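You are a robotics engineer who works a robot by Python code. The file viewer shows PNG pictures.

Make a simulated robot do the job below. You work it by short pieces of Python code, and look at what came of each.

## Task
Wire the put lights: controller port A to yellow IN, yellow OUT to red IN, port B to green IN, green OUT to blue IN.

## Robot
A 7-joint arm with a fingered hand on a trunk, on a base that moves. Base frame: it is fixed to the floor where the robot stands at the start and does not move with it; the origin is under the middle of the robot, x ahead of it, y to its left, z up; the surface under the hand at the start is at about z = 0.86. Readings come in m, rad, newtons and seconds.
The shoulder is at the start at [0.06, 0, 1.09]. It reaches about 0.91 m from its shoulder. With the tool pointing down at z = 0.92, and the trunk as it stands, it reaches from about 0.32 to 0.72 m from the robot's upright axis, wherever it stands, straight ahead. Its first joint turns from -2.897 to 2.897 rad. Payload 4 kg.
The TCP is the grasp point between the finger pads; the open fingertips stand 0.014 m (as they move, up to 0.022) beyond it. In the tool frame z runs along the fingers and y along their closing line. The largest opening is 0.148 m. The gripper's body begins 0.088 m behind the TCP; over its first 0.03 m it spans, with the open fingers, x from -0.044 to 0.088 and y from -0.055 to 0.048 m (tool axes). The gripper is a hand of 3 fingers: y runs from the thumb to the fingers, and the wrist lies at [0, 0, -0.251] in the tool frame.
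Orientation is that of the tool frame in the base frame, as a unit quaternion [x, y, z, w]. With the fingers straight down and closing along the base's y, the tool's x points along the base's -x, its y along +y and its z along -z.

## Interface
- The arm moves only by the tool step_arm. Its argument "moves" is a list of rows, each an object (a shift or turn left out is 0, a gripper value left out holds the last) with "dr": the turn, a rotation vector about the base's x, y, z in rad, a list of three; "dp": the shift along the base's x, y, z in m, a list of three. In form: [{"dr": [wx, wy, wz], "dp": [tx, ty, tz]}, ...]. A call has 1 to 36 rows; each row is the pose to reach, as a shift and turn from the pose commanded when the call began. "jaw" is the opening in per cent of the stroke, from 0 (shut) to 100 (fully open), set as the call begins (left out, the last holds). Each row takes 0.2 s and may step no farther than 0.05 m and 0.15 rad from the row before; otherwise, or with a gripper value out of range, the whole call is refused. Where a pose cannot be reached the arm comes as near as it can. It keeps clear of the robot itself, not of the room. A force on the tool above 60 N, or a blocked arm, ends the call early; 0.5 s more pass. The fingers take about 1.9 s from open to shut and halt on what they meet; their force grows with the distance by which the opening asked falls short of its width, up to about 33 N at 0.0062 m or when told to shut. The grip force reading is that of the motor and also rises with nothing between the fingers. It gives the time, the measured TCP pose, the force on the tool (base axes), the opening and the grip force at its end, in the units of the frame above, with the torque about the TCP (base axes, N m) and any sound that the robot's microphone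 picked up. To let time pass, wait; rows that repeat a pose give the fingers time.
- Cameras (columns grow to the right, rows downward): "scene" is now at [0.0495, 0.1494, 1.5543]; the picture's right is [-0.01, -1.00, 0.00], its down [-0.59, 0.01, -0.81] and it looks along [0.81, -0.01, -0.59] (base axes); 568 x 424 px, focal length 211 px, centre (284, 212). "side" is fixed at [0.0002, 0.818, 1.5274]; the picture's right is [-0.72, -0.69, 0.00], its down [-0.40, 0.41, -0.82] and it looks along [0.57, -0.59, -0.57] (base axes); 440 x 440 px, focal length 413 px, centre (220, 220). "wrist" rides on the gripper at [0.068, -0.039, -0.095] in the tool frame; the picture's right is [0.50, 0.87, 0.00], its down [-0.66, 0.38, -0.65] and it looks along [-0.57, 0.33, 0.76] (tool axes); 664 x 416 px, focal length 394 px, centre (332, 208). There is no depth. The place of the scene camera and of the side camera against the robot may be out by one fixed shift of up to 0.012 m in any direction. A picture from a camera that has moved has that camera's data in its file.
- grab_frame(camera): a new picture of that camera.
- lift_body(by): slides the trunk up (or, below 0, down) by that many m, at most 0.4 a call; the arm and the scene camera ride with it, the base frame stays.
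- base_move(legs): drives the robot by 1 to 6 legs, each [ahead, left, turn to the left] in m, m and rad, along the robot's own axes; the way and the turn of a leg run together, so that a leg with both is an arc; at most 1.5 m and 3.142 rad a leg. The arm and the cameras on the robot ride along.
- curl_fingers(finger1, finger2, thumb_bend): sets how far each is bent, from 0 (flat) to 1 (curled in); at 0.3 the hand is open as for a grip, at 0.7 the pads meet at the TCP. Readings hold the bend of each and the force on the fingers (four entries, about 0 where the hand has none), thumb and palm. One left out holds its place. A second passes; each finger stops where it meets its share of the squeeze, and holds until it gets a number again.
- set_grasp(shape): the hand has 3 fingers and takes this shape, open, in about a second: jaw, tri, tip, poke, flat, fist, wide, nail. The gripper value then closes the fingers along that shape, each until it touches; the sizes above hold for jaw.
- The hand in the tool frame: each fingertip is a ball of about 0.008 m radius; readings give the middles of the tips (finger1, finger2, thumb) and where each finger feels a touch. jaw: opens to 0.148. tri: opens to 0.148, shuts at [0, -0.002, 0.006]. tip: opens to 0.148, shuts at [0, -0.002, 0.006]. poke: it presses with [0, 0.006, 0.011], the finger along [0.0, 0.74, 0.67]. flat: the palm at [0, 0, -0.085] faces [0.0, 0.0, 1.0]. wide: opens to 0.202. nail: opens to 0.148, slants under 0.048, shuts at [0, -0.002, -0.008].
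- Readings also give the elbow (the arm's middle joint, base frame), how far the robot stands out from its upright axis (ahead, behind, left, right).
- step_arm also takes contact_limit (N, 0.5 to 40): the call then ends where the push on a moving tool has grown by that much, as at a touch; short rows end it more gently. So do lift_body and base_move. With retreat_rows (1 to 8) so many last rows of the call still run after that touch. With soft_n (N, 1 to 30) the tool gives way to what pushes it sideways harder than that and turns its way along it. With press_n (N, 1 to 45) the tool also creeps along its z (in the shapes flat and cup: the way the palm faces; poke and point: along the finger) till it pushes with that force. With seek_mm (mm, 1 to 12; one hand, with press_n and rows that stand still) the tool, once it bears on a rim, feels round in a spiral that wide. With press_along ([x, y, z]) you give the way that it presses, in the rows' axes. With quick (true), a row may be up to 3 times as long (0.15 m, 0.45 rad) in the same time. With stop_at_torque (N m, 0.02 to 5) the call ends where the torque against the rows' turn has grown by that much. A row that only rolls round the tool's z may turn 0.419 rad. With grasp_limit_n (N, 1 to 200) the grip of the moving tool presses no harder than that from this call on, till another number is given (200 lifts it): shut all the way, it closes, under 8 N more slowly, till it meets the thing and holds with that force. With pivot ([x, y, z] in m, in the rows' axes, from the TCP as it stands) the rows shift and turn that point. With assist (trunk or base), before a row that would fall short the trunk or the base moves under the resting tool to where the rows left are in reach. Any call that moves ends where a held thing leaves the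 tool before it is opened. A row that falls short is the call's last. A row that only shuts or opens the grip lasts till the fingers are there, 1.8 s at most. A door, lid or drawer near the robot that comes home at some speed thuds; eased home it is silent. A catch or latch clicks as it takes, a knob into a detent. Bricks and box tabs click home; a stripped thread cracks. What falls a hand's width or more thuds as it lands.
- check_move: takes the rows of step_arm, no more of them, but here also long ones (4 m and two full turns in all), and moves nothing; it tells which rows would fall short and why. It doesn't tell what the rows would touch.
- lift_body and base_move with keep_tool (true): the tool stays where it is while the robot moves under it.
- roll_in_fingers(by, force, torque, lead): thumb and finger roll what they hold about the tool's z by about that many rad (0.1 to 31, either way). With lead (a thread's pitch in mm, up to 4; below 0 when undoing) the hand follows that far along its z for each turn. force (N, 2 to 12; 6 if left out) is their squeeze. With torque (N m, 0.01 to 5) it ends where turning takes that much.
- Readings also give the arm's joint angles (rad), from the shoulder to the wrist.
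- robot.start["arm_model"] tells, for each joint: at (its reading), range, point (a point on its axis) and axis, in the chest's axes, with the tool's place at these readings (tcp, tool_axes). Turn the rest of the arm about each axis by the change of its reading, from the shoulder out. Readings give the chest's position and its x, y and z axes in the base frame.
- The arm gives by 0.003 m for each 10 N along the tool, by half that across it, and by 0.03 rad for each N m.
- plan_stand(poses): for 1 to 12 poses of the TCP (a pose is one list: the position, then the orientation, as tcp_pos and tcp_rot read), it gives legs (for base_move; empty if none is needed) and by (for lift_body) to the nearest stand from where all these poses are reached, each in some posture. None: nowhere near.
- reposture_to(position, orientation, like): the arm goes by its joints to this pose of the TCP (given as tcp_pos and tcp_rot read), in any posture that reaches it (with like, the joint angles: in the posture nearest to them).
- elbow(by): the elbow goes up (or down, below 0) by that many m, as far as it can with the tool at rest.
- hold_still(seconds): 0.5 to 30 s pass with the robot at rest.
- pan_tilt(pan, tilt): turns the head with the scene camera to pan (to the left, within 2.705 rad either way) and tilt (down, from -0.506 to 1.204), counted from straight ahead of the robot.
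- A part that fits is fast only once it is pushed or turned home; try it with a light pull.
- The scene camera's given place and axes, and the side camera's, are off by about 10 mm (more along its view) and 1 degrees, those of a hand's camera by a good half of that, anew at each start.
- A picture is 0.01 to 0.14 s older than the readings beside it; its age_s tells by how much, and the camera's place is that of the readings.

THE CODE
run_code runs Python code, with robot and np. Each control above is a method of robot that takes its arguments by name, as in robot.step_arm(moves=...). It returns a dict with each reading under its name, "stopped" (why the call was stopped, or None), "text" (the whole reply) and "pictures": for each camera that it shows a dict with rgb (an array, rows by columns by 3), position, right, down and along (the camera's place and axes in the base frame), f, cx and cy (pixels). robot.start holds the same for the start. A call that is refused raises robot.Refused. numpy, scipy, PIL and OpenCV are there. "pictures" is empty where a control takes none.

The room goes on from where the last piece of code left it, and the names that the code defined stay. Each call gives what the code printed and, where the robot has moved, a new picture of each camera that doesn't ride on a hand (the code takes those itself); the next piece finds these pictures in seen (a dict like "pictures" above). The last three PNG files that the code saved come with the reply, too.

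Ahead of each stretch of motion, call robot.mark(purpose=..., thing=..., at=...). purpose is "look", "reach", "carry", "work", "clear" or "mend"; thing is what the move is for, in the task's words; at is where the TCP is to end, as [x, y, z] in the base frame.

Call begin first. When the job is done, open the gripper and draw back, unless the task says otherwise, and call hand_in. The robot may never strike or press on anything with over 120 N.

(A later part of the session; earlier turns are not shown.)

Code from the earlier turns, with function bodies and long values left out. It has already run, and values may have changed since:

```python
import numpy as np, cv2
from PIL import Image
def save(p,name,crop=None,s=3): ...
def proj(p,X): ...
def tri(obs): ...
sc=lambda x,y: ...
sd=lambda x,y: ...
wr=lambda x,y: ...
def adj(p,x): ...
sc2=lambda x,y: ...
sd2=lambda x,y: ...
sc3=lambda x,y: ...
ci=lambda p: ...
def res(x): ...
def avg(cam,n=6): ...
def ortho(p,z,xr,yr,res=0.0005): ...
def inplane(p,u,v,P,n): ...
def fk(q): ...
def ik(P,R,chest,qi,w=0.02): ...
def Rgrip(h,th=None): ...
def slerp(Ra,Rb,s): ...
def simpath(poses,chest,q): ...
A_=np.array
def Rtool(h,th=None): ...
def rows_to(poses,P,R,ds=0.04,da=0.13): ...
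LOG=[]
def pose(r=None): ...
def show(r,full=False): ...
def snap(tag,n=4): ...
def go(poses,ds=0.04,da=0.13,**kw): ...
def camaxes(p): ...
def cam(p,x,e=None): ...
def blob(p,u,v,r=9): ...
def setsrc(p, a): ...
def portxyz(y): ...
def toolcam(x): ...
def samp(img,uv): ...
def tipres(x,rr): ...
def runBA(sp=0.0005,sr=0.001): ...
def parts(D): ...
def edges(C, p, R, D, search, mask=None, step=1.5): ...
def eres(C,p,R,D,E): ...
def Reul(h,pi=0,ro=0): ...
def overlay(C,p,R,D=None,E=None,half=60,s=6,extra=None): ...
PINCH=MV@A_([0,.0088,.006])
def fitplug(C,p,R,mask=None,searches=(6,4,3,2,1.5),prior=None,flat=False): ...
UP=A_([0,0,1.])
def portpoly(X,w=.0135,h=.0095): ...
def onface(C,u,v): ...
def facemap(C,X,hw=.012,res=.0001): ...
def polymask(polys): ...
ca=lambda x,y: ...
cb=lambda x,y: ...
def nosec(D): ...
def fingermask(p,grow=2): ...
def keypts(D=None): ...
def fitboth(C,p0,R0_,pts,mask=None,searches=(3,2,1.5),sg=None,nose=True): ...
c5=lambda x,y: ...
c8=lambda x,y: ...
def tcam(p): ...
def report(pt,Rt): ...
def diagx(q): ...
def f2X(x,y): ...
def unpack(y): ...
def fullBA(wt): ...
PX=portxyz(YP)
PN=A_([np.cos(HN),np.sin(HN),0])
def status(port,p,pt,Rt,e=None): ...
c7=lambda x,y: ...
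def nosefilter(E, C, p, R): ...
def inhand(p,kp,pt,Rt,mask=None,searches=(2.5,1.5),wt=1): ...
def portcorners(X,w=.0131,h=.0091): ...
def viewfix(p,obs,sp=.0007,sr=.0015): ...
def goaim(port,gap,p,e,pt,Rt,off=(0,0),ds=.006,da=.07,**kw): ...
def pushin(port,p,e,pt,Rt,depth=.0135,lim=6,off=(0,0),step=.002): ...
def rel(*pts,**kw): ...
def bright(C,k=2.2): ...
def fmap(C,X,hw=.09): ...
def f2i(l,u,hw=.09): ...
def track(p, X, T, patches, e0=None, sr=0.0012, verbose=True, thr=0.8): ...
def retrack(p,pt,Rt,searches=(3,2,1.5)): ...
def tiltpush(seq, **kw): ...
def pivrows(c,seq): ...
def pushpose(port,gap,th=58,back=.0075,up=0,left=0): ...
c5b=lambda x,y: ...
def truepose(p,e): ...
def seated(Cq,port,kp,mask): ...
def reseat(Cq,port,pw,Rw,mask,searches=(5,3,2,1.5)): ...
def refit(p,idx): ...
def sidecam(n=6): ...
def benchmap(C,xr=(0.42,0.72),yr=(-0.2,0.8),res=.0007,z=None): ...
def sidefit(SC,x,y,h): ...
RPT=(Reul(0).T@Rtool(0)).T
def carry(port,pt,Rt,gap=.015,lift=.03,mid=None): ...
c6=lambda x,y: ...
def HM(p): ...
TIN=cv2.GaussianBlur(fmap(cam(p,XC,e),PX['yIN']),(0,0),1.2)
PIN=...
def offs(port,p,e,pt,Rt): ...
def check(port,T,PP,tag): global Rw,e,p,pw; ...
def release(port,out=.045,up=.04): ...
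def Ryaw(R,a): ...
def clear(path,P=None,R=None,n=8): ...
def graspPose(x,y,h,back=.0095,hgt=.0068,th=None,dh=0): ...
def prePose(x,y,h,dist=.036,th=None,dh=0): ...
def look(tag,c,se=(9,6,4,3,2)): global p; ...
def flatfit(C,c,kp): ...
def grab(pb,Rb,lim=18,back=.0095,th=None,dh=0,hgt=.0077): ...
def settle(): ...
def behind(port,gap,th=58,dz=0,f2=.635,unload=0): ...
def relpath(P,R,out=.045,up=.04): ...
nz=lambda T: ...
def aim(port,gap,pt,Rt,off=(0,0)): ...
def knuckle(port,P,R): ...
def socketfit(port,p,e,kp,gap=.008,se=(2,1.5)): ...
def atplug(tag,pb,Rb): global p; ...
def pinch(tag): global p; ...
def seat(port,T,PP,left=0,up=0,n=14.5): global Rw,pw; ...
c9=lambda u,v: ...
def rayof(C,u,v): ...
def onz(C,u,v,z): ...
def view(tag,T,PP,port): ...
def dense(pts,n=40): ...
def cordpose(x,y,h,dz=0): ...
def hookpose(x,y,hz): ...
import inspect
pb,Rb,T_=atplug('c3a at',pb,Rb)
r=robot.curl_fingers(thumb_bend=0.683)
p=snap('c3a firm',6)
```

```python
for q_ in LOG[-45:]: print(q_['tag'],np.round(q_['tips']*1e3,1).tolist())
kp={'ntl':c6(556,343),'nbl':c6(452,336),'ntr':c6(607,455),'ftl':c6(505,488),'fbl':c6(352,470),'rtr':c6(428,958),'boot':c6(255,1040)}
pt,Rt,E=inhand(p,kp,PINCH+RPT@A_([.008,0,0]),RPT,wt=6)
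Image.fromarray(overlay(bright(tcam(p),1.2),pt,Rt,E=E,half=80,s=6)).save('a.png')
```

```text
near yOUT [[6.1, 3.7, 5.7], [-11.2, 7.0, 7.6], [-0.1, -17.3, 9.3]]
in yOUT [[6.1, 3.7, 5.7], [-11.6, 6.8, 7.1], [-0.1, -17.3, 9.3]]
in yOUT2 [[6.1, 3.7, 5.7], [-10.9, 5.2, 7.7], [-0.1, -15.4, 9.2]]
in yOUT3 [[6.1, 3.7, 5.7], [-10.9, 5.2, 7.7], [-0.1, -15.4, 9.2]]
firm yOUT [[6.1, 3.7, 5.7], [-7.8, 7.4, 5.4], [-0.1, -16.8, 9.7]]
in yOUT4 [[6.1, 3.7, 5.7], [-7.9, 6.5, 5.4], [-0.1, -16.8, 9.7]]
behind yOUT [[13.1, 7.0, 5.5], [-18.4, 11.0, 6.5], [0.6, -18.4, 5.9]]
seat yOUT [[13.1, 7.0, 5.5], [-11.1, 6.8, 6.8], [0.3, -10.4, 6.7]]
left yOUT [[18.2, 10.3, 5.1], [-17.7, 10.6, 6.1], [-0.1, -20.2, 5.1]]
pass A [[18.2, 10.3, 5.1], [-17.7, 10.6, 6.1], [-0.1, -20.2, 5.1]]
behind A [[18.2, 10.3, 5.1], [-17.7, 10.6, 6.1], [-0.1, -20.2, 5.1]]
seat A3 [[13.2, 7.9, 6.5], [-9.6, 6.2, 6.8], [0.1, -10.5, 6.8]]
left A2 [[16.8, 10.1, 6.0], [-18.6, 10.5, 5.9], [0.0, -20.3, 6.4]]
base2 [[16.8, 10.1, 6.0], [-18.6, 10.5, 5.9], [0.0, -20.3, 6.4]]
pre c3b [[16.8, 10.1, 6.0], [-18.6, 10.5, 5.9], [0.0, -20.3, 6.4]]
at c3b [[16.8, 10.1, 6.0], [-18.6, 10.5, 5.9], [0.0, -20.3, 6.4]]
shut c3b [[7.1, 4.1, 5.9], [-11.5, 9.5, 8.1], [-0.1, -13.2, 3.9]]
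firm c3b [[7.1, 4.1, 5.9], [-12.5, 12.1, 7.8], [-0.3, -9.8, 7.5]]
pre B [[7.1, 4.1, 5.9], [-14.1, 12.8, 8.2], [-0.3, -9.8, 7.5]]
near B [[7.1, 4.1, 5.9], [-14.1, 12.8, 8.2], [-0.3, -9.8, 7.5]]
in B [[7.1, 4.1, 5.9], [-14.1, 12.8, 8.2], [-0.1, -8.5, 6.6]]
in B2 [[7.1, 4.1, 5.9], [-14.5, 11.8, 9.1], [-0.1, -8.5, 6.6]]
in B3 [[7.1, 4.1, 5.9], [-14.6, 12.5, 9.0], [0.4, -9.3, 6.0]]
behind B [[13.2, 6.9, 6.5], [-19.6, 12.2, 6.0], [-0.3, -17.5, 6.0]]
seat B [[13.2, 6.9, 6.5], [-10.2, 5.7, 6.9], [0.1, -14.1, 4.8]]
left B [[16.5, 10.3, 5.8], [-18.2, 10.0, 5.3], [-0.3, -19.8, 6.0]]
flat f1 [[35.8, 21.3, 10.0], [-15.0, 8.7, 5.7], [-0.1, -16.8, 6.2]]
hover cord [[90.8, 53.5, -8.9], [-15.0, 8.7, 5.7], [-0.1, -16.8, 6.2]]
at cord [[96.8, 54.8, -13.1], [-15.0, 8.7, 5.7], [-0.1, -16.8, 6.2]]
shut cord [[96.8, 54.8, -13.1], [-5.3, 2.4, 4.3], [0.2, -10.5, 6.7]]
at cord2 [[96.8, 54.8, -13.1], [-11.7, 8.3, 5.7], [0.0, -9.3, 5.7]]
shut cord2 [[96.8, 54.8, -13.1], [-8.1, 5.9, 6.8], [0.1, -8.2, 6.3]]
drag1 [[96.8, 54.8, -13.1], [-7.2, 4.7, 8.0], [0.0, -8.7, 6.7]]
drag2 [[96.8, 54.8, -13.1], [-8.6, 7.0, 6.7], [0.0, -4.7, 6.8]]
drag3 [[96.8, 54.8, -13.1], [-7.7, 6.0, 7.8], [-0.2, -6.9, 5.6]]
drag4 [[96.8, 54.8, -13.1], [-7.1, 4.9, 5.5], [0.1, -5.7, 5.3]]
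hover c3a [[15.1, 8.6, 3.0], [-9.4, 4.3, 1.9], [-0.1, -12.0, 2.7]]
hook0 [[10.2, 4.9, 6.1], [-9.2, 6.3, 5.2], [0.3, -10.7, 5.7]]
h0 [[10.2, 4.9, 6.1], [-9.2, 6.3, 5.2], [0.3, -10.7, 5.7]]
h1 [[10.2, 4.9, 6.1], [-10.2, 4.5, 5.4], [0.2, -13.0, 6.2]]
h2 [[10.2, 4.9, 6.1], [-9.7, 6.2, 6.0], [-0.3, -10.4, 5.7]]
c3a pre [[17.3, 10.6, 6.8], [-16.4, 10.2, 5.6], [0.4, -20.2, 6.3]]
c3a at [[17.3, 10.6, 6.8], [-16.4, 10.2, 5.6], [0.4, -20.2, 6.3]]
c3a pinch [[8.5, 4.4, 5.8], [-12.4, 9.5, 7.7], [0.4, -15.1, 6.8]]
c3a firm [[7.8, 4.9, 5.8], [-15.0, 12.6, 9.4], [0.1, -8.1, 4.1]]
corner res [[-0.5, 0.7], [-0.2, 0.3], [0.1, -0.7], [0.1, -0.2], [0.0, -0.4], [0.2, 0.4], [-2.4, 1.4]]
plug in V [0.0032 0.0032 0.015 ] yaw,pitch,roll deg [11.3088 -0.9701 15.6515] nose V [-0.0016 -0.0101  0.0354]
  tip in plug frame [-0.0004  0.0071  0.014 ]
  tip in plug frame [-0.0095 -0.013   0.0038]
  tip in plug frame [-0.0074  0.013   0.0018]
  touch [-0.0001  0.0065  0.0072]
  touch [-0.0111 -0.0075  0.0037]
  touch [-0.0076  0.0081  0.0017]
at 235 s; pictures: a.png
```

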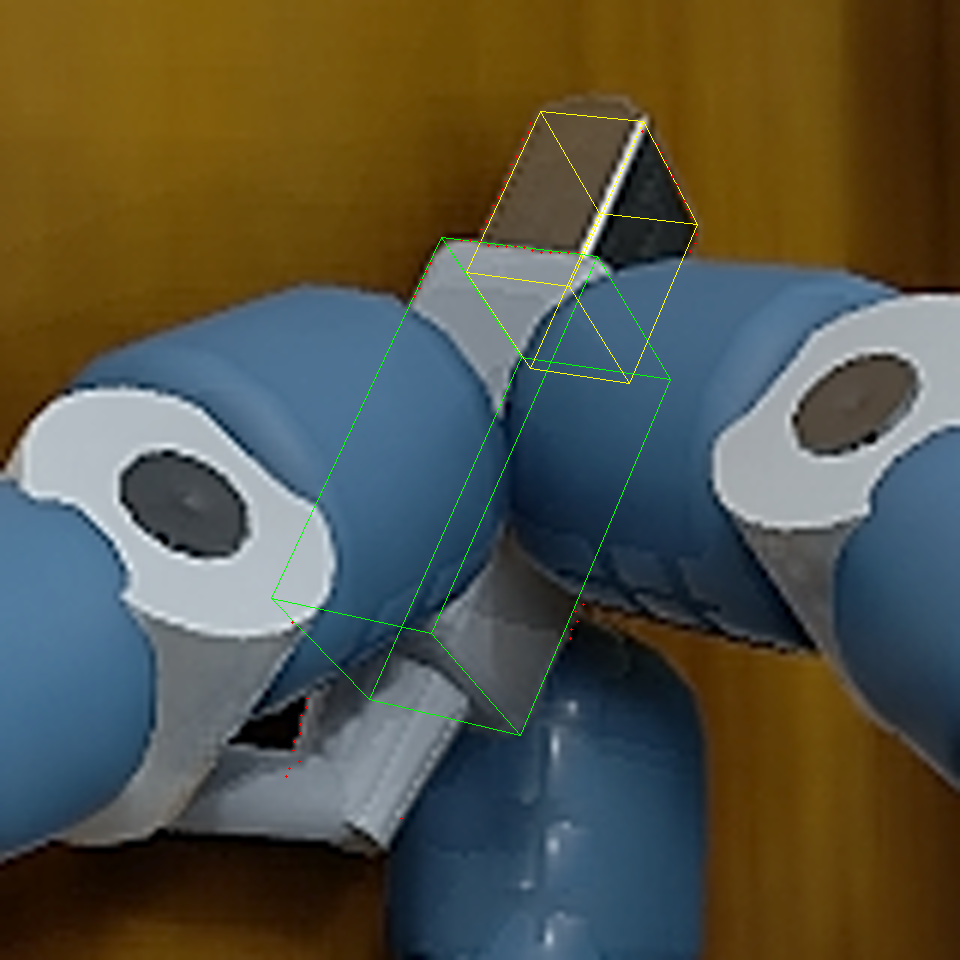

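```python
PITCH=0
P,R=pose();Pa,Ra=aim('gIN',.015,pt,Rt)
path=[(P+UP*.008-PN*.002,R),(P+UP*.03-PN*.014,slerp(R,Ra,.2)),((P+Pa)/2-PN*.018+UP*.018,slerp(R,Ra,.65)),(Pa-PN*.008,Ra),(Pa,Ra)]
clear(path,P,R);print(Pa,Ra)
print(robot.check_move(moves=rows_to(path,P,R,.028,.12))['text'][:300])
for pit in (0,-3):
    PITCH=pit
    for g in (0.004,-.006): print(pit,g,knuckle('gIN',*aim('gIN',g,pt,Rt)))
PITCH=0
for Pq,Rq in path: 
    X=Pq+Rq@(pt+Rt@keypts()['nose']);print(X,(X-PX['gIN'])@PN)
```

```text
clearance mm {'cam': 78, 'body': 56, 'flange': 100, 'wrist': 144, 'k_th': 76, 'k_f1': 28, 'k_f2': 41, 'k2_f1': 19, 'k2_th': 50, 'k2_f2': 38}
[0.6399 0.0963 0.9531] [[ 0.5115  0.1579  0.8446]
 [ 0.6246 -0.7434 -0.2392]
 [ 0.5902  0.6499 -0.4789]]
every row is in reach
fingertips at the last pose, as now bent (base frame): [[0.65, 0.095, 0.957], [0.642, 0.074, 0.948], [0.642, 0.1, 0.945]]
0 0.004 16.8
0 -0.006 6.8
-3 0.004 19.0
-3 -0.006 9.0
[0.6776 0.0501 0.8781] -0.015949080367257736
[0.6708 0.0438 0.8995] -0.023270484030875678
[0.6653 0.0655 0.9241] -0.027029502408025298
[0.6673 0.0904 0.9442] -0.02300000000000005
[0.6753 0.0911 0.9442] -0.01500000000000001
at 235 s; pictures: scene, side
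```

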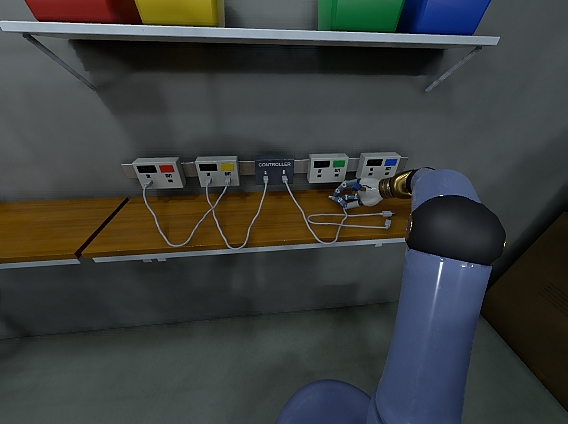

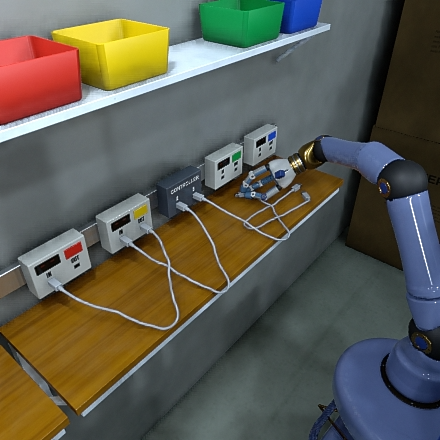

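```python
robot.mark(purpose="carry",thing="plug of the cable from port B to green IN",at=Pa.tolist())
r=go(path,ds=.025,da=.11);print(r['fingertips'])
settle();p=snap('pre gIN',8);save(bright(p,1.3),'b.png',(255,70,415,265),6);save(p,'a.png',None,2)
e=track(p,PX['gIN'],TIN,PIN)
```

```text
{'stopped': None, 'clock': 237.9, 'tcp_pos': [0.64, 0.0961, 0.9537], 'wrist_force': [-0.5, 0.3, -0.1], 'wrist_torque': [0.02, 0.01, -0.04], 'bend': [0.69, 0.62, 0.69], 'finger forces': [0.0, 7.4, 0.1, 0.1, 8.1, 0.0], 'joint angles': [-0.342, 0.066, -0.126, 1.799, -1.04, 0.501, 1.977]}
{'touch': [None, [-0.0134, 0.009, 0.0073], [-0.0033, -0.0024, 0.0053]], "joints allow a turn about the tool's z of": [1.047, -4.887]}
[[0.0078, 0.0049, 0.0058], [-0.0173, 0.013, 0.0097], [-0.0003, -0.0066, 0.0048]]
track [0.99, 0.99, 0.97, 1.0, 1.0, 1.0, 0.98, 0.96] e [ 0.0001 -0.0009 -0.      0.0017 -0.0007 -0.0001] res [-0.7 -1.9 -0.5 -1.5  0.8  0.6  1.1  0.8  0.3  0.2 -0.7 -0.1 -0.1  0.4 -0.3  0.5]
at 238 s; pictures: scene, side, b.png, a.png
```

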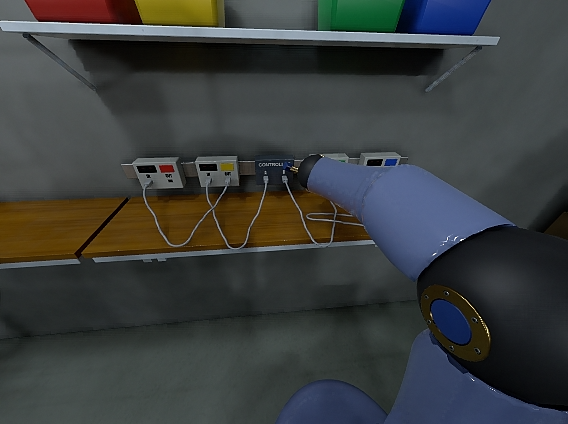

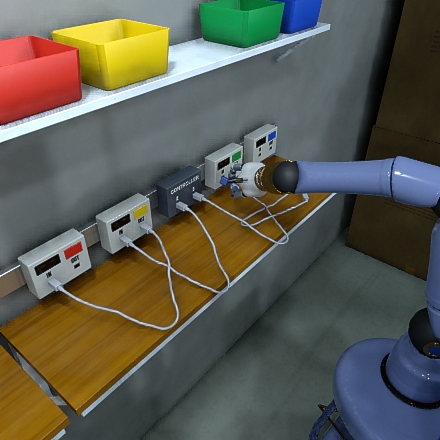

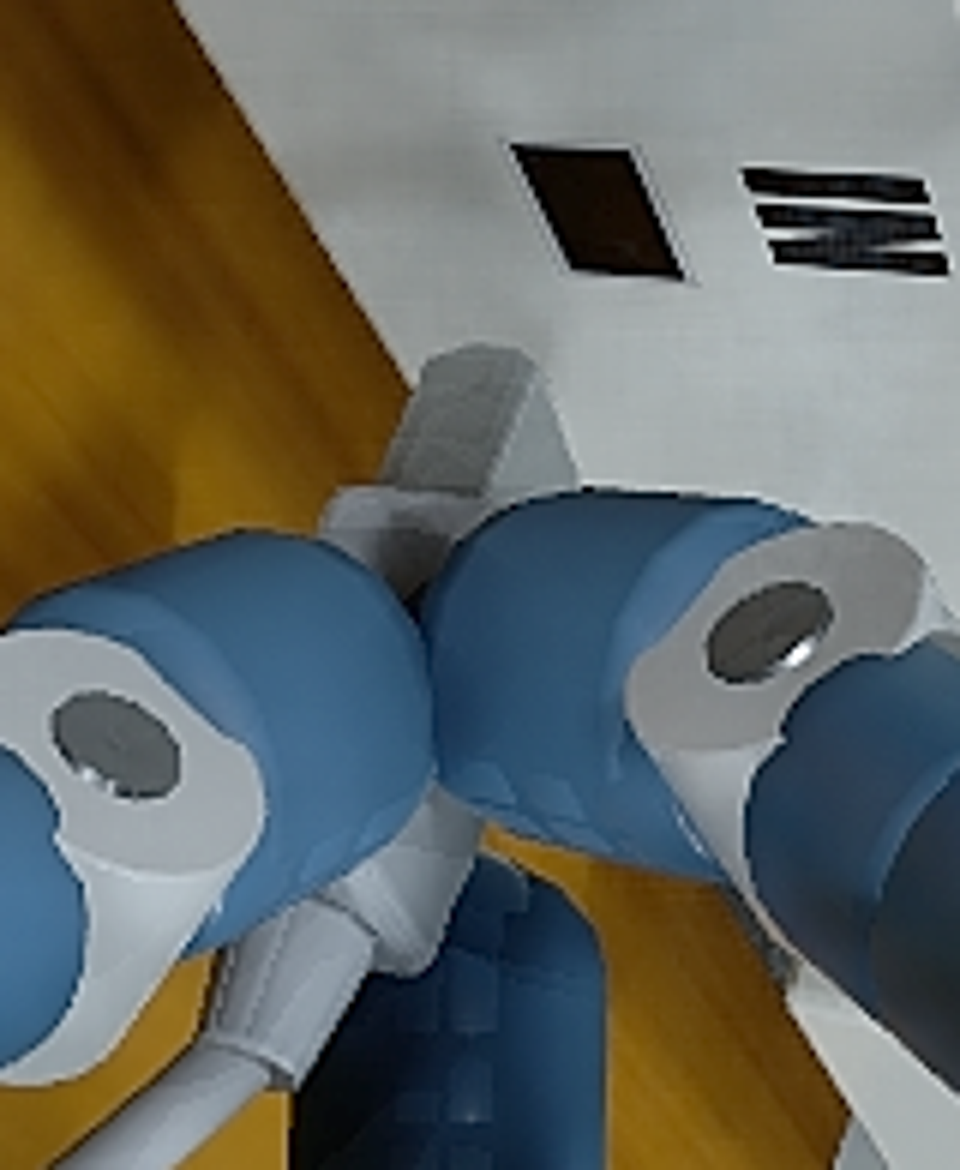

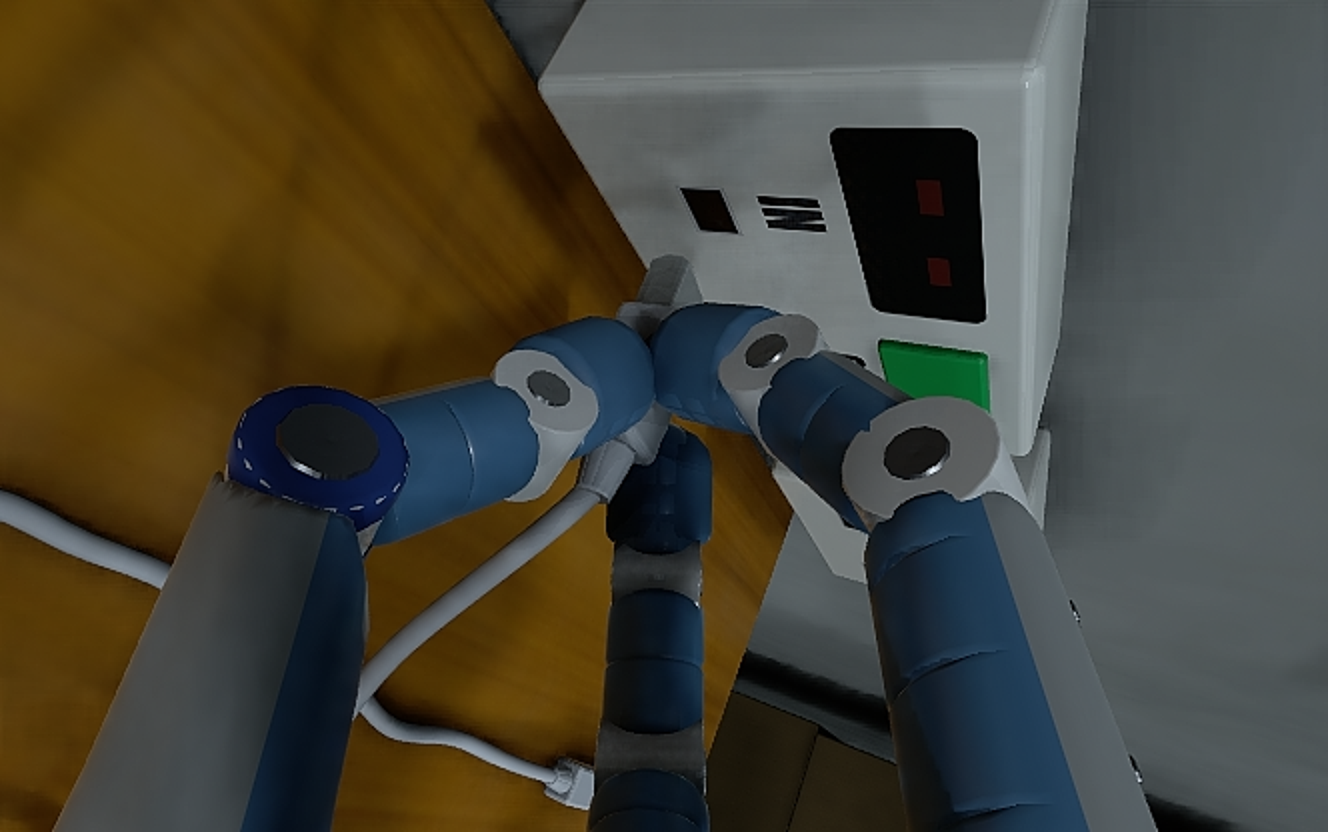

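```python
kp={'ntl':c6(536,367),'nbl':c6(428,362),'ntr':c6(581,480),'fbl':c6(333,490),'rtr':c6(424,975),'boot':c6(250,1045)}
pt,Rt,E=inhand(p,kp,pt,Rt,wt=6)
Image.fromarray(overlay(bright(tcam(p),1.3),pt,Rt,E=E,half=80,s=6)).save('a.png')
print(offs('gIN',p,e,pt,Rt))
```

```text
corner res [[-0.7, 0.1], [0.0, -0.2], [-0.2, -1.5], [0.7, -0.3], [0.6, -0.6], [-0.2, 2.8]]
plug in V [0.0045 0.0046 0.0158] yaw,pitch,roll deg [11.053   2.4611 17.7076] nose V [-0.0002 -0.0074  0.037 ]
  tip in plug frame [-0.001   0.0093  0.0148]
  tip in plug frame [-0.01   -0.0132  0.0037]
  tip in plug frame [-0.0069  0.013   0.0026]
  touch [-0.0104 -0.0072  0.0043]
  touch [-0.0077  0.0079  0.0034]
nose-port mm (in, left, up) [-15.36  -3.25  -2.26] yaw,pitch,roll [-1.2  3.6  1.9]
[-15.3559  -3.247   -2.264 ]
at 238 s; pictures: a.png
```

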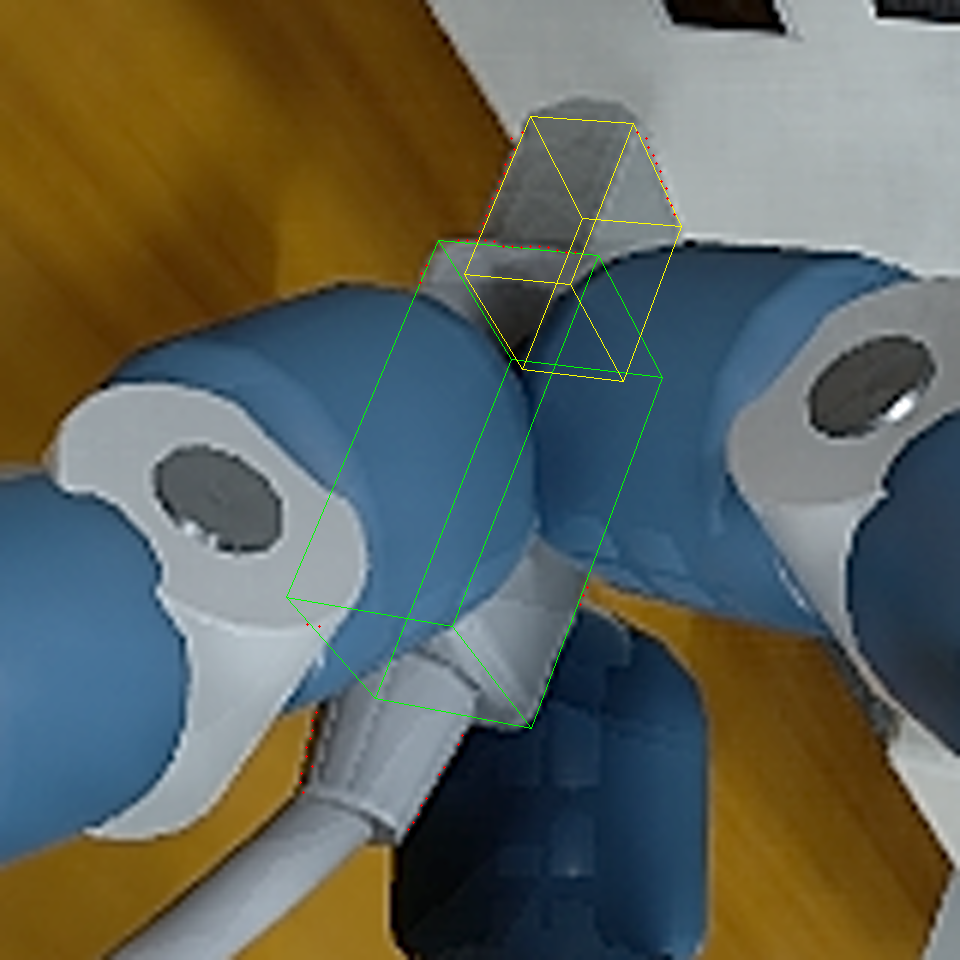

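```python
PITCH=-1
print(knuckle('gIN',*aim('gIN',-.006,pt,Rt)))
robot.mark(purpose="work",thing="plug into green IN",at=aim('gIN',-.006,pt,Rt)[0].tolist())
r=goaim('gIN',.004,p,e,pt,Rt,off=(.0002,0),ds=.005,da=.05);print(r['fingertips'])
settle();p=snap('near gIN',8);save(bright(p,1.3),'b.png',(255,70,415,265),6)
e=track(p,PX['gIN'],TIN,PIN)
print(offs('gIN',p,e,pt,Rt))
Image.fromarray(overlay(bright(tcam(p),1.3),pt,Rt,E=E,half=80,s=6)).save('a.png')
```

```text
10.0
{'stopped': None, 'clock': 238.7, 'tcp_pos': [0.6498, 0.1001, 0.9535], 'wrist_force': [-1.1, -0.1, 0.1], 'wrist_torque': [0.0, 0.02, 0.02], 'bend': [0.69, 0.62, 0.69], 'finger forces': [0.0, 7.3, 0.0, 0.0, 8.0, 0.1], 'joint angles': [-0.365, 0.075, -0.147, 1.854, -1.335, 0.438, 2.26]}
{'touch': [None, [-0.0129, 0.009, 0.0085], [-0.0031, -0.0028, 0.0044]], "joints allow a turn about the tool's z of": [0.698, -5.236]}
[[0.0078, 0.0049, 0.0058], [-0.0175, 0.0124, 0.0088], [-0.0003, -0.0066, 0.0048]]
track [0.99, 0.98, 0.96, 1.0, 0.91, 1.0, 0.98, 0.96] e [ 0.     -0.0013 -0.0003  0.0017 -0.0006 -0.0002] res [-0.5 -2.  -0.6 -1.6  1.   0.4  1.1  1.6  0.   0.7 -0.6 -0.  -0.  -0.3 -0.5  0.5]
nose-port mm (in, left, up) [-4.32  0.1   0.41] yaw,pitch,roll [ 0.1 -1.1  0.3]
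[-4.3193  0.0999  0.4122]
at 239 s; pictures: scene, side, b.png, a.png
```

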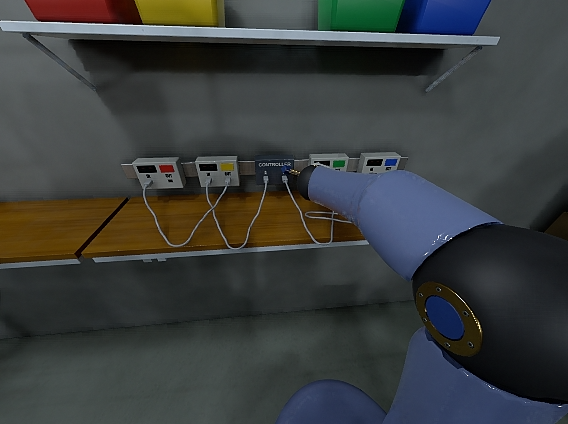

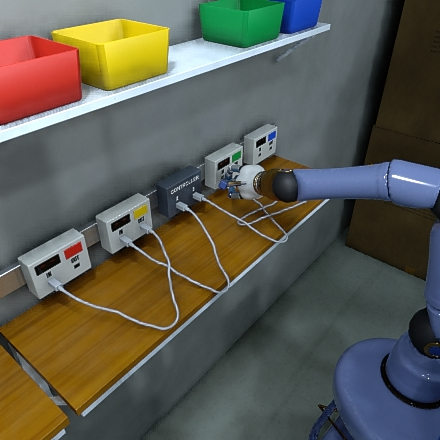

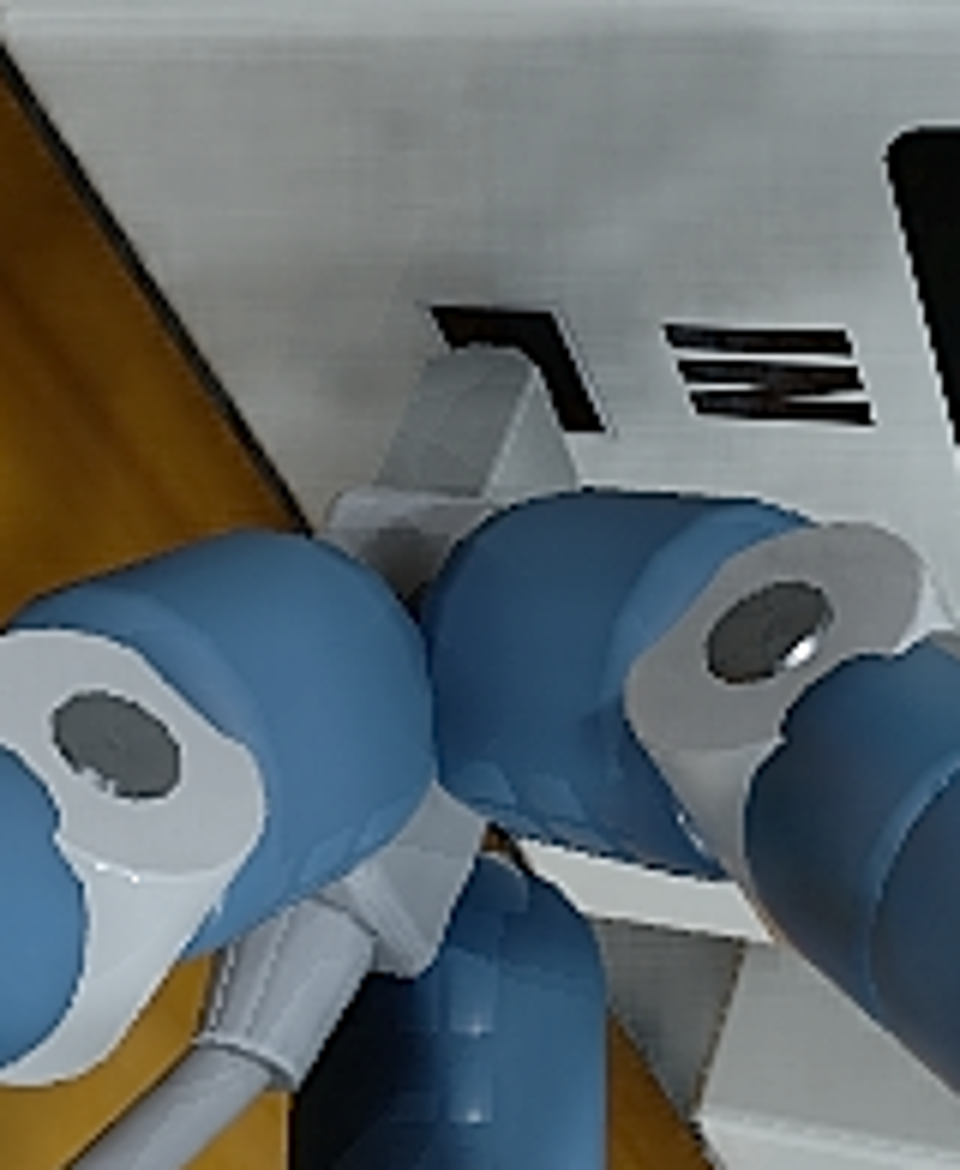

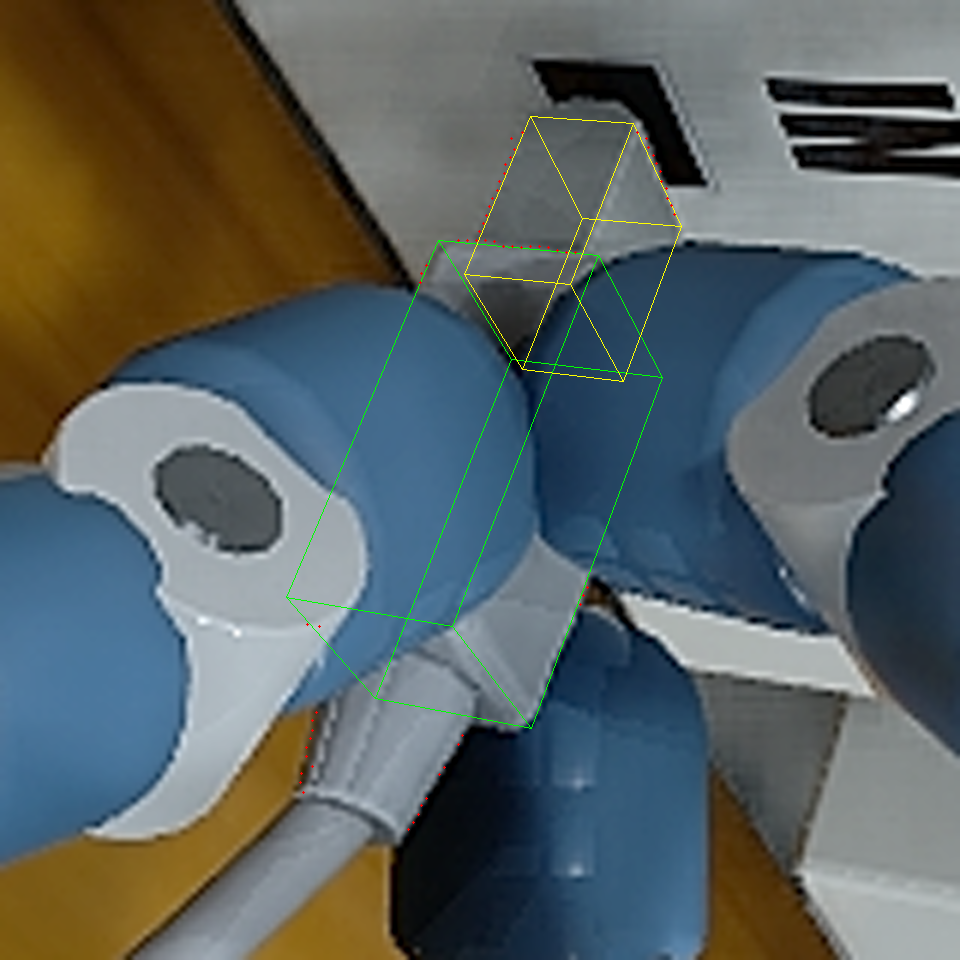

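```python
r=rel((2,0,-.3),(4,0,-.3),(5.5,0,-.3),(7,0,-.2),contact_limit=3);print(r['fingertips'])
settle();p=snap('in gIN',8);save(bright(p,1.3),'b.png',(255,70,415,265),6)
e=track(p,PX['gIN'],TIN,PIN)
print(offs('gIN',p,e,pt,Rt))
Image.fromarray(overlay(bright(tcam(p),1.3),pt,Rt,E=E,half=80,s=6)).save('a.png')
```

```text
{'stopped': None, 'clock': 239.9, 'tcp_pos': [0.6557, 0.1004, 0.9525], 'wrist_force': [-3.2, -0.1, 0.7], 'wrist_torque': [-0.01, -0.02, -0.04], 'bend': [0.69, 0.62, 0.69], 'finger forces': [0.0, 7.4, 0.1, 0.0, 7.8, 0.0], 'joint angles': [-0.361, 0.096, -0.147, 1.833, -1.33, 0.436, 2.255]}
{'touch': [None, [-0.013, 0.0091, 0.0077], [-0.0031, -0.0035, 0.0052]], "joints allow a turn about the tool's z of": [0.698, -5.236]}
[[0.0078, 0.0049, 0.0058], [-0.0175, 0.0124, 0.0088], [0.0, -0.0073, 0.0036]]
track [0.86, 0.05, 0.86, 1.0, -0.02, 0.97, 0.98, 0.96] e [ 0.0003 -0.0011  0.      0.0008 -0.0002 -0.0003] res [-0.6 -0.8  1.   0.2  0.8  0.2 -0.4  0.4 -0.1 -0.1 -0.7  0.1]
nose-port mm (in, left, up) [ 1.81  0.04 -0.28] yaw,pitch,roll [ 0.1 -1.1  0.3]
[ 1.8094  0.0434 -0.2823]
at 240 s; pictures: scene, side, b.png, a.png
```

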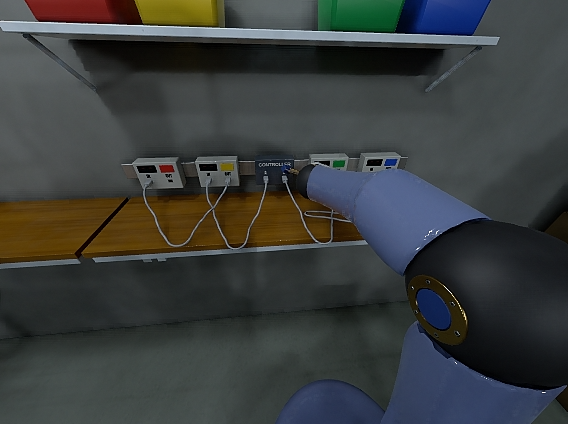

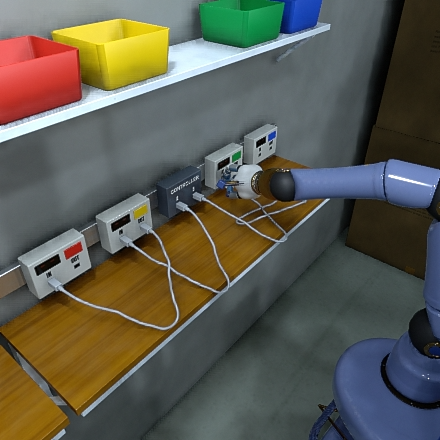

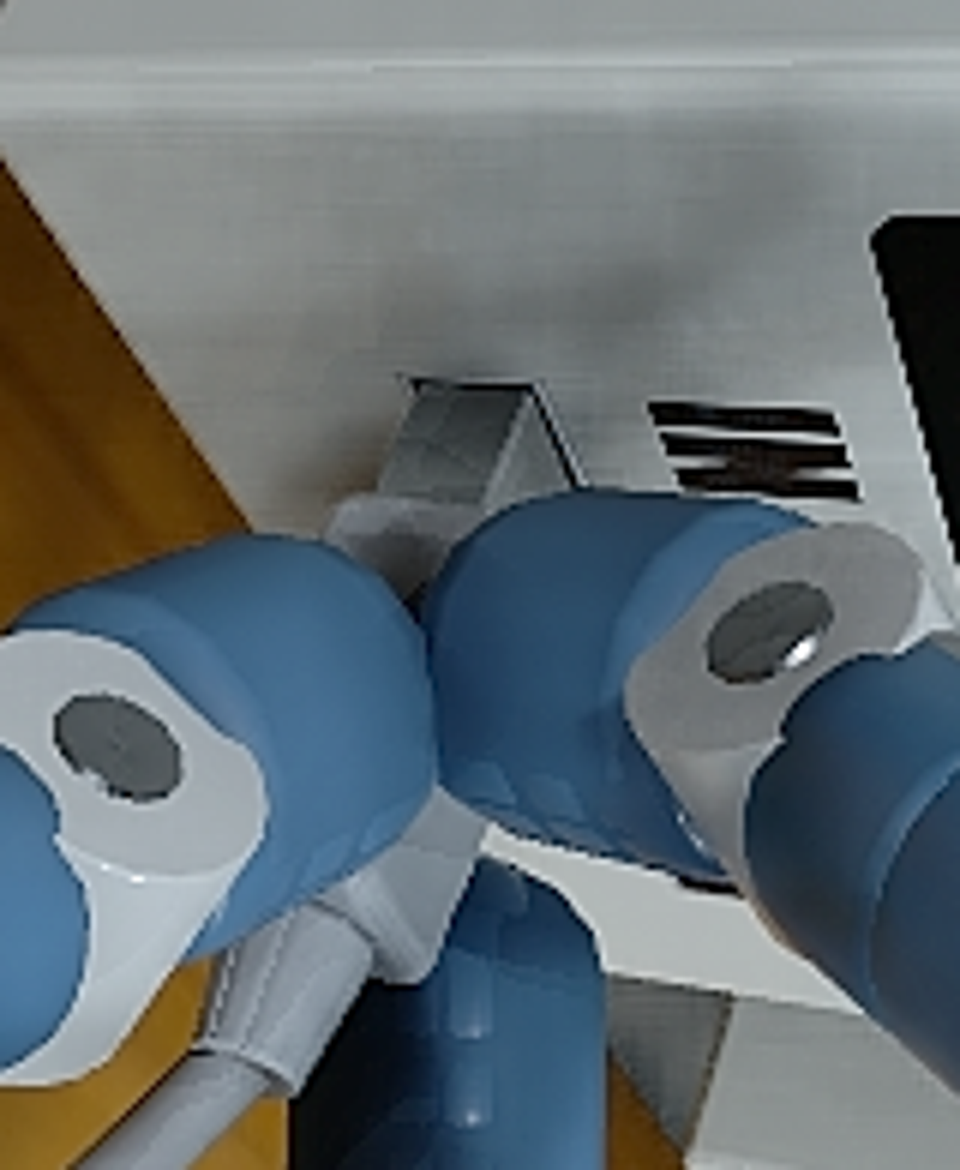

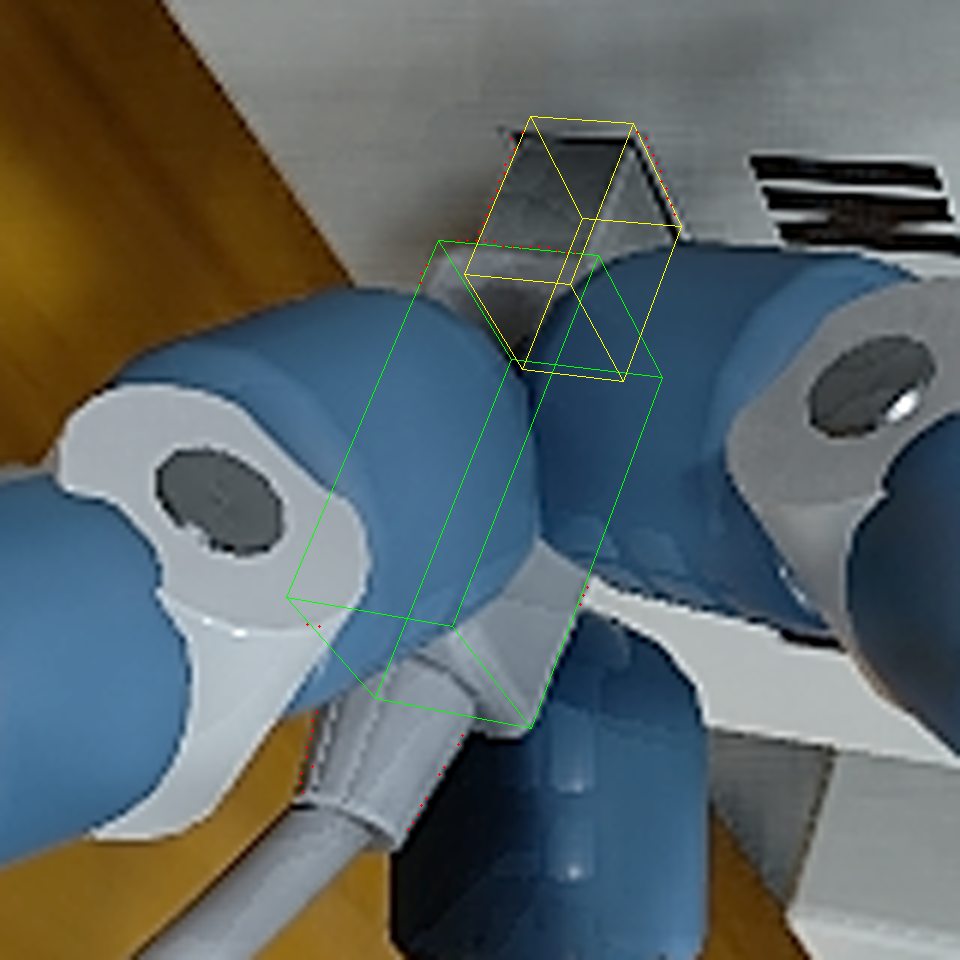

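```python
r=tiltpush([(1.2,0,.3,0),(2.4,0,.5,0),(3.6,0,.6,0),(4.8,0,.6,0),(5.8,0,.6,0)],contact_limit=6);print(r['fingertips'])
settle();p=snap('in gIN2',8);save(bright(p,1.3),'b.png',(255,70,415,265),6)
e=track(p,PX['gIN'],TIN,PIN)
print(offs('gIN',p,e,pt,Rt))
```

```text
{'stopped': None, 'clock': 241.2, 'tcp_pos': [0.6607, 0.1001, 0.9533], 'wrist_force': [-5.8, -0.3, -1.0], 'wrist_torque': [-0.05, 0.04, -0.06], 'bend': [0.69, 0.62, 0.69], 'finger forces': [0.0, 7.4, 0.0, 0.1, 8.1, 0.0], 'joint angles': [-0.358, 0.108, -0.147, 1.813, -1.311, 0.435, 2.236]}
{'touch': [None, [-0.0129, 0.009, 0.008], [-0.004, -0.0026, 0.0047]], "joints allow a turn about the tool's z of": [0.698, -5.236]}
[[0.0078, 0.0049, 0.0058], [-0.0169, 0.0127, 0.0086], [-0.0001, -0.0057, 0.0021]]
track [0.83, 0.46, 0.68, 0.99, -0.23, 0.78, 0.98, 0.87] e [-0.0006 -0.0008  0.0004  0.0012 -0.0006 -0.0005] res [-0.1 -1.6  1.2  0.2  0.  -0.3 -1.3  1.9]
nose-port mm (in, left, up) [ 5.9  -0.34  0.91] yaw,pitch,roll [-0.  -1.1  0.3]
[ 5.8993 -0.3409  0.9117]
at 241 s; pictures: scene, side, b.png
```

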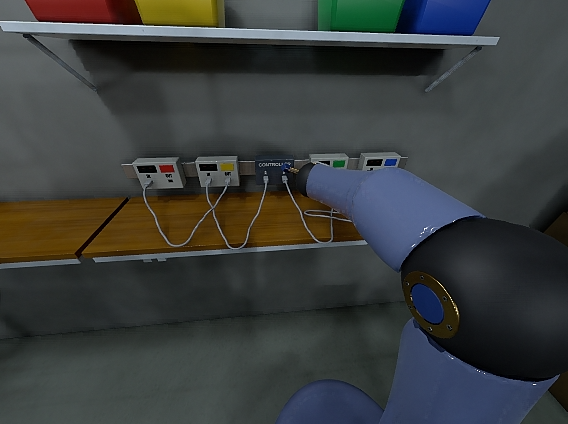

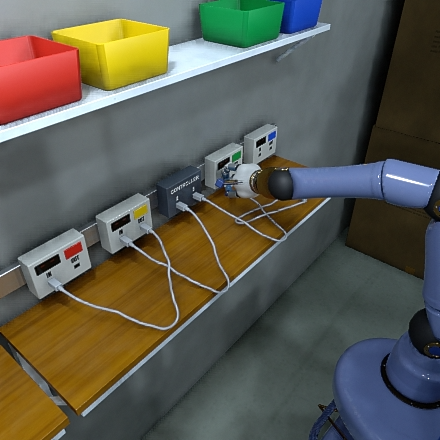

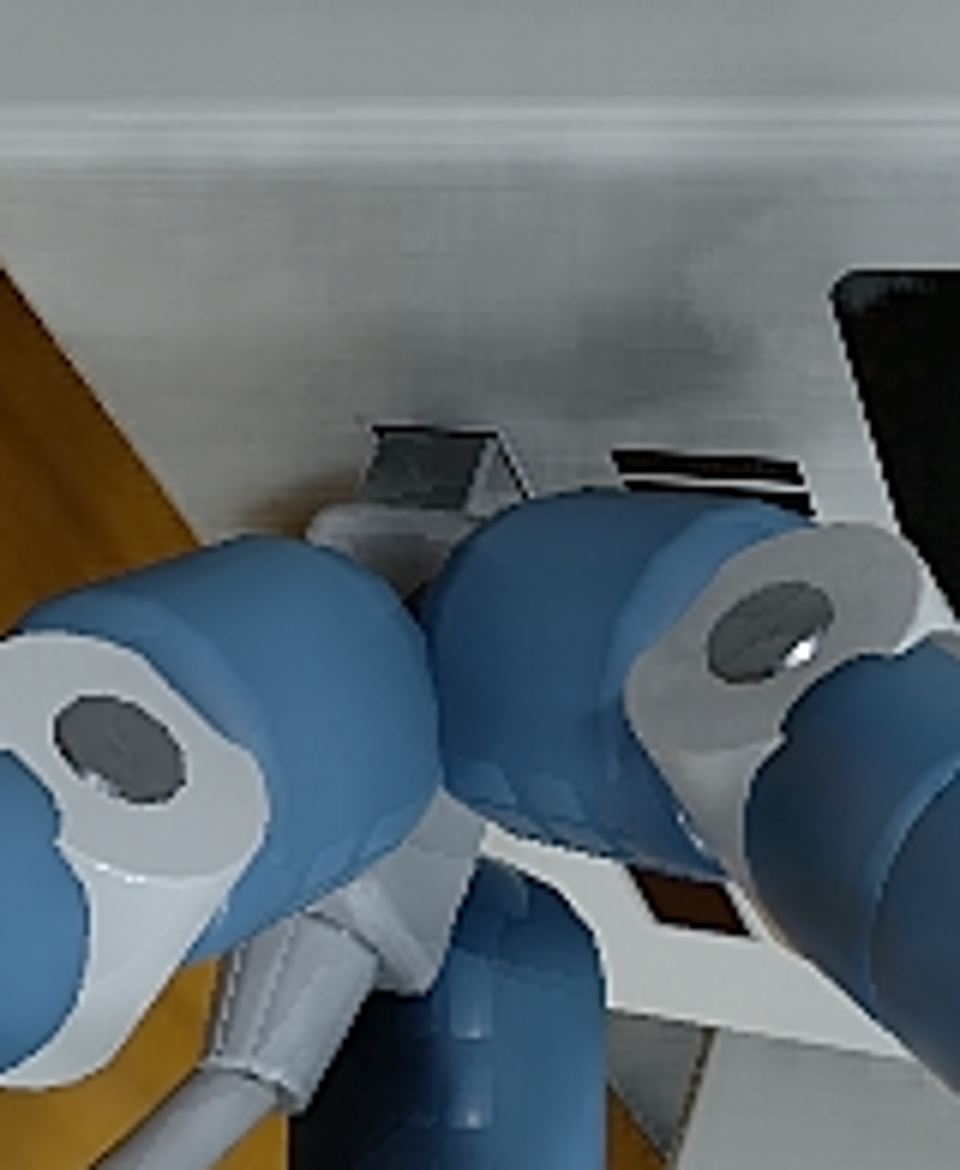

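```python
kp={'fbl':c6(322,508),'rtr':c6(424,996),'boot':c6(255,1072)}
pw,Rw=socketfit('gIN',p,e,kp,gap=.006)
```

```text
[ 0.5 -0.4  1.1 -0.8  0.9  1.6]
nose in,left,up [ 3.7 -0.2 -0.1] ypr [-3.301   3.6297  3.669 ]
plug in V [0.0038 0.0044 0.0131] yaw,pitch,roll deg [ 9.3269  7.9257 21.0361] nose V [-0.0002 -0.0055  0.0354]
  tip in plug frame [-0.0005  0.0086  0.0133]
  tip in plug frame [-0.0081 -0.0143  0.0033]
  tip in plug frame [-0.0079  0.0115  0.0021]
  touch [-0.0072 -0.0089  0.0032]
  touch [-0.007   0.006   0.0011]
at 241 s; pictures: a.png
```

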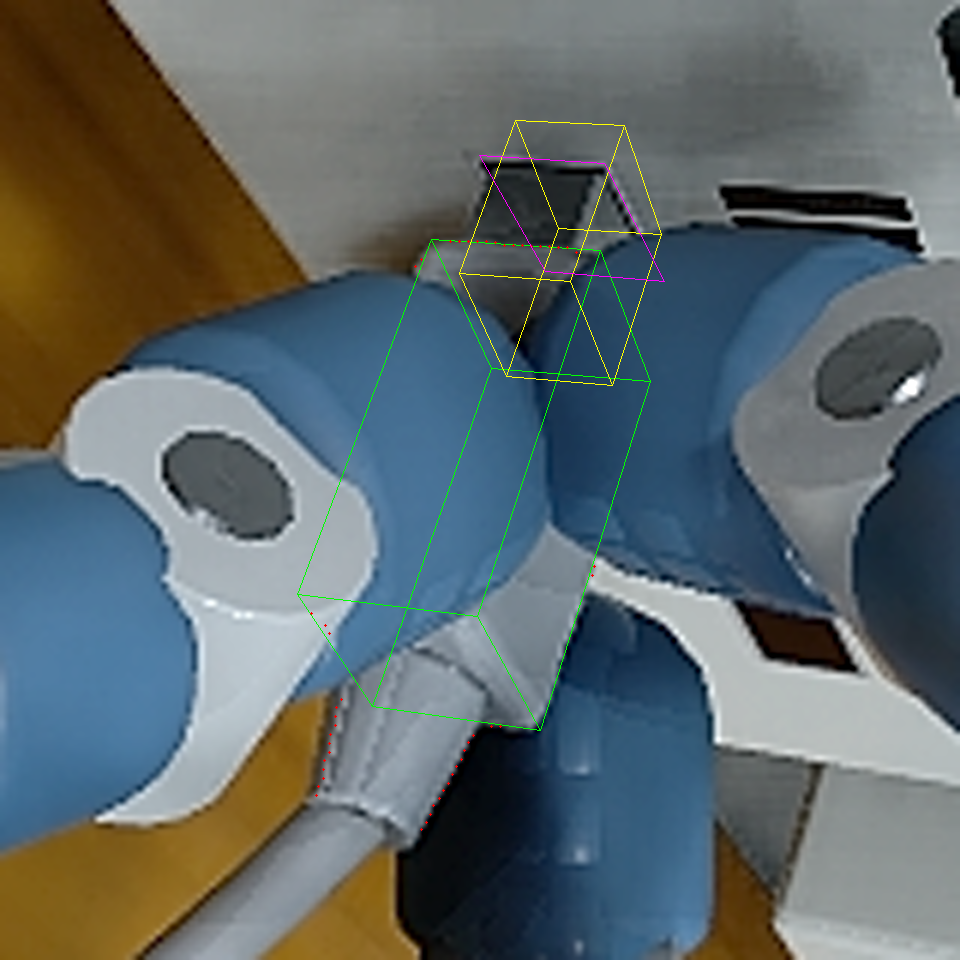

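```python
r=tiltpush([(.3,0,-.6,0),(1.2,-.2,-1.1,0),(2.2,-.2,-1.2,0),(3,-.2,-1.2,0)],contact_limit=3.5);print(r['fingertips'])
settle();p=snap('in gIN3',8);save(bright(p,1.3),'b.png',(255,70,415,265),6)
e=track(p,PX['gIN'],TIN,PIN)
print(offs('gIN',p,e,pt,Rt))
```

```text
{'stopped': None, 'clock': 242.4, 'tcp_pos': [0.6636, 0.1012, 0.9523], 'wrist_force': [-8.0, 1.5, -0.6], 'wrist_torque': [0.01, 0.02, -0.07], 'bend': [0.69, 0.62, 0.69], 'finger forces': [0.1, 7.5, 0.0, 0.0, 9.4, 0.0], 'joint angles': [-0.356, 0.117, -0.148, 1.806, -1.316, 0.433, 2.241]}
{'touch': [None, [-0.0131, 0.009, 0.0089], [-0.0025, -0.0025, 0.005]], "joints allow a turn about the tool's z of": [0.698, -5.236]}
[[0.0078, 0.0049, 0.0058], [-0.0172, 0.0125, 0.009], [-0.0001, -0.0057, 0.0021]]
track [0.76, 0.75, 0.26, 0.98, 0.01, 0.39, 0.97, 0.09] e [-0.0007 -0.0016 -0.      0.0001  0.     -0.    ] res [ 0.2  0.3 -0.2 -0.2]
nose-port mm (in, left, up) [ 8.76 -0.26 -0.53] yaw,pitch,roll [ 0.1 -1.1  0.2]
[ 8.7576 -0.2618 -0.5254]
at 242 s; pictures: scene, side, b.png
```

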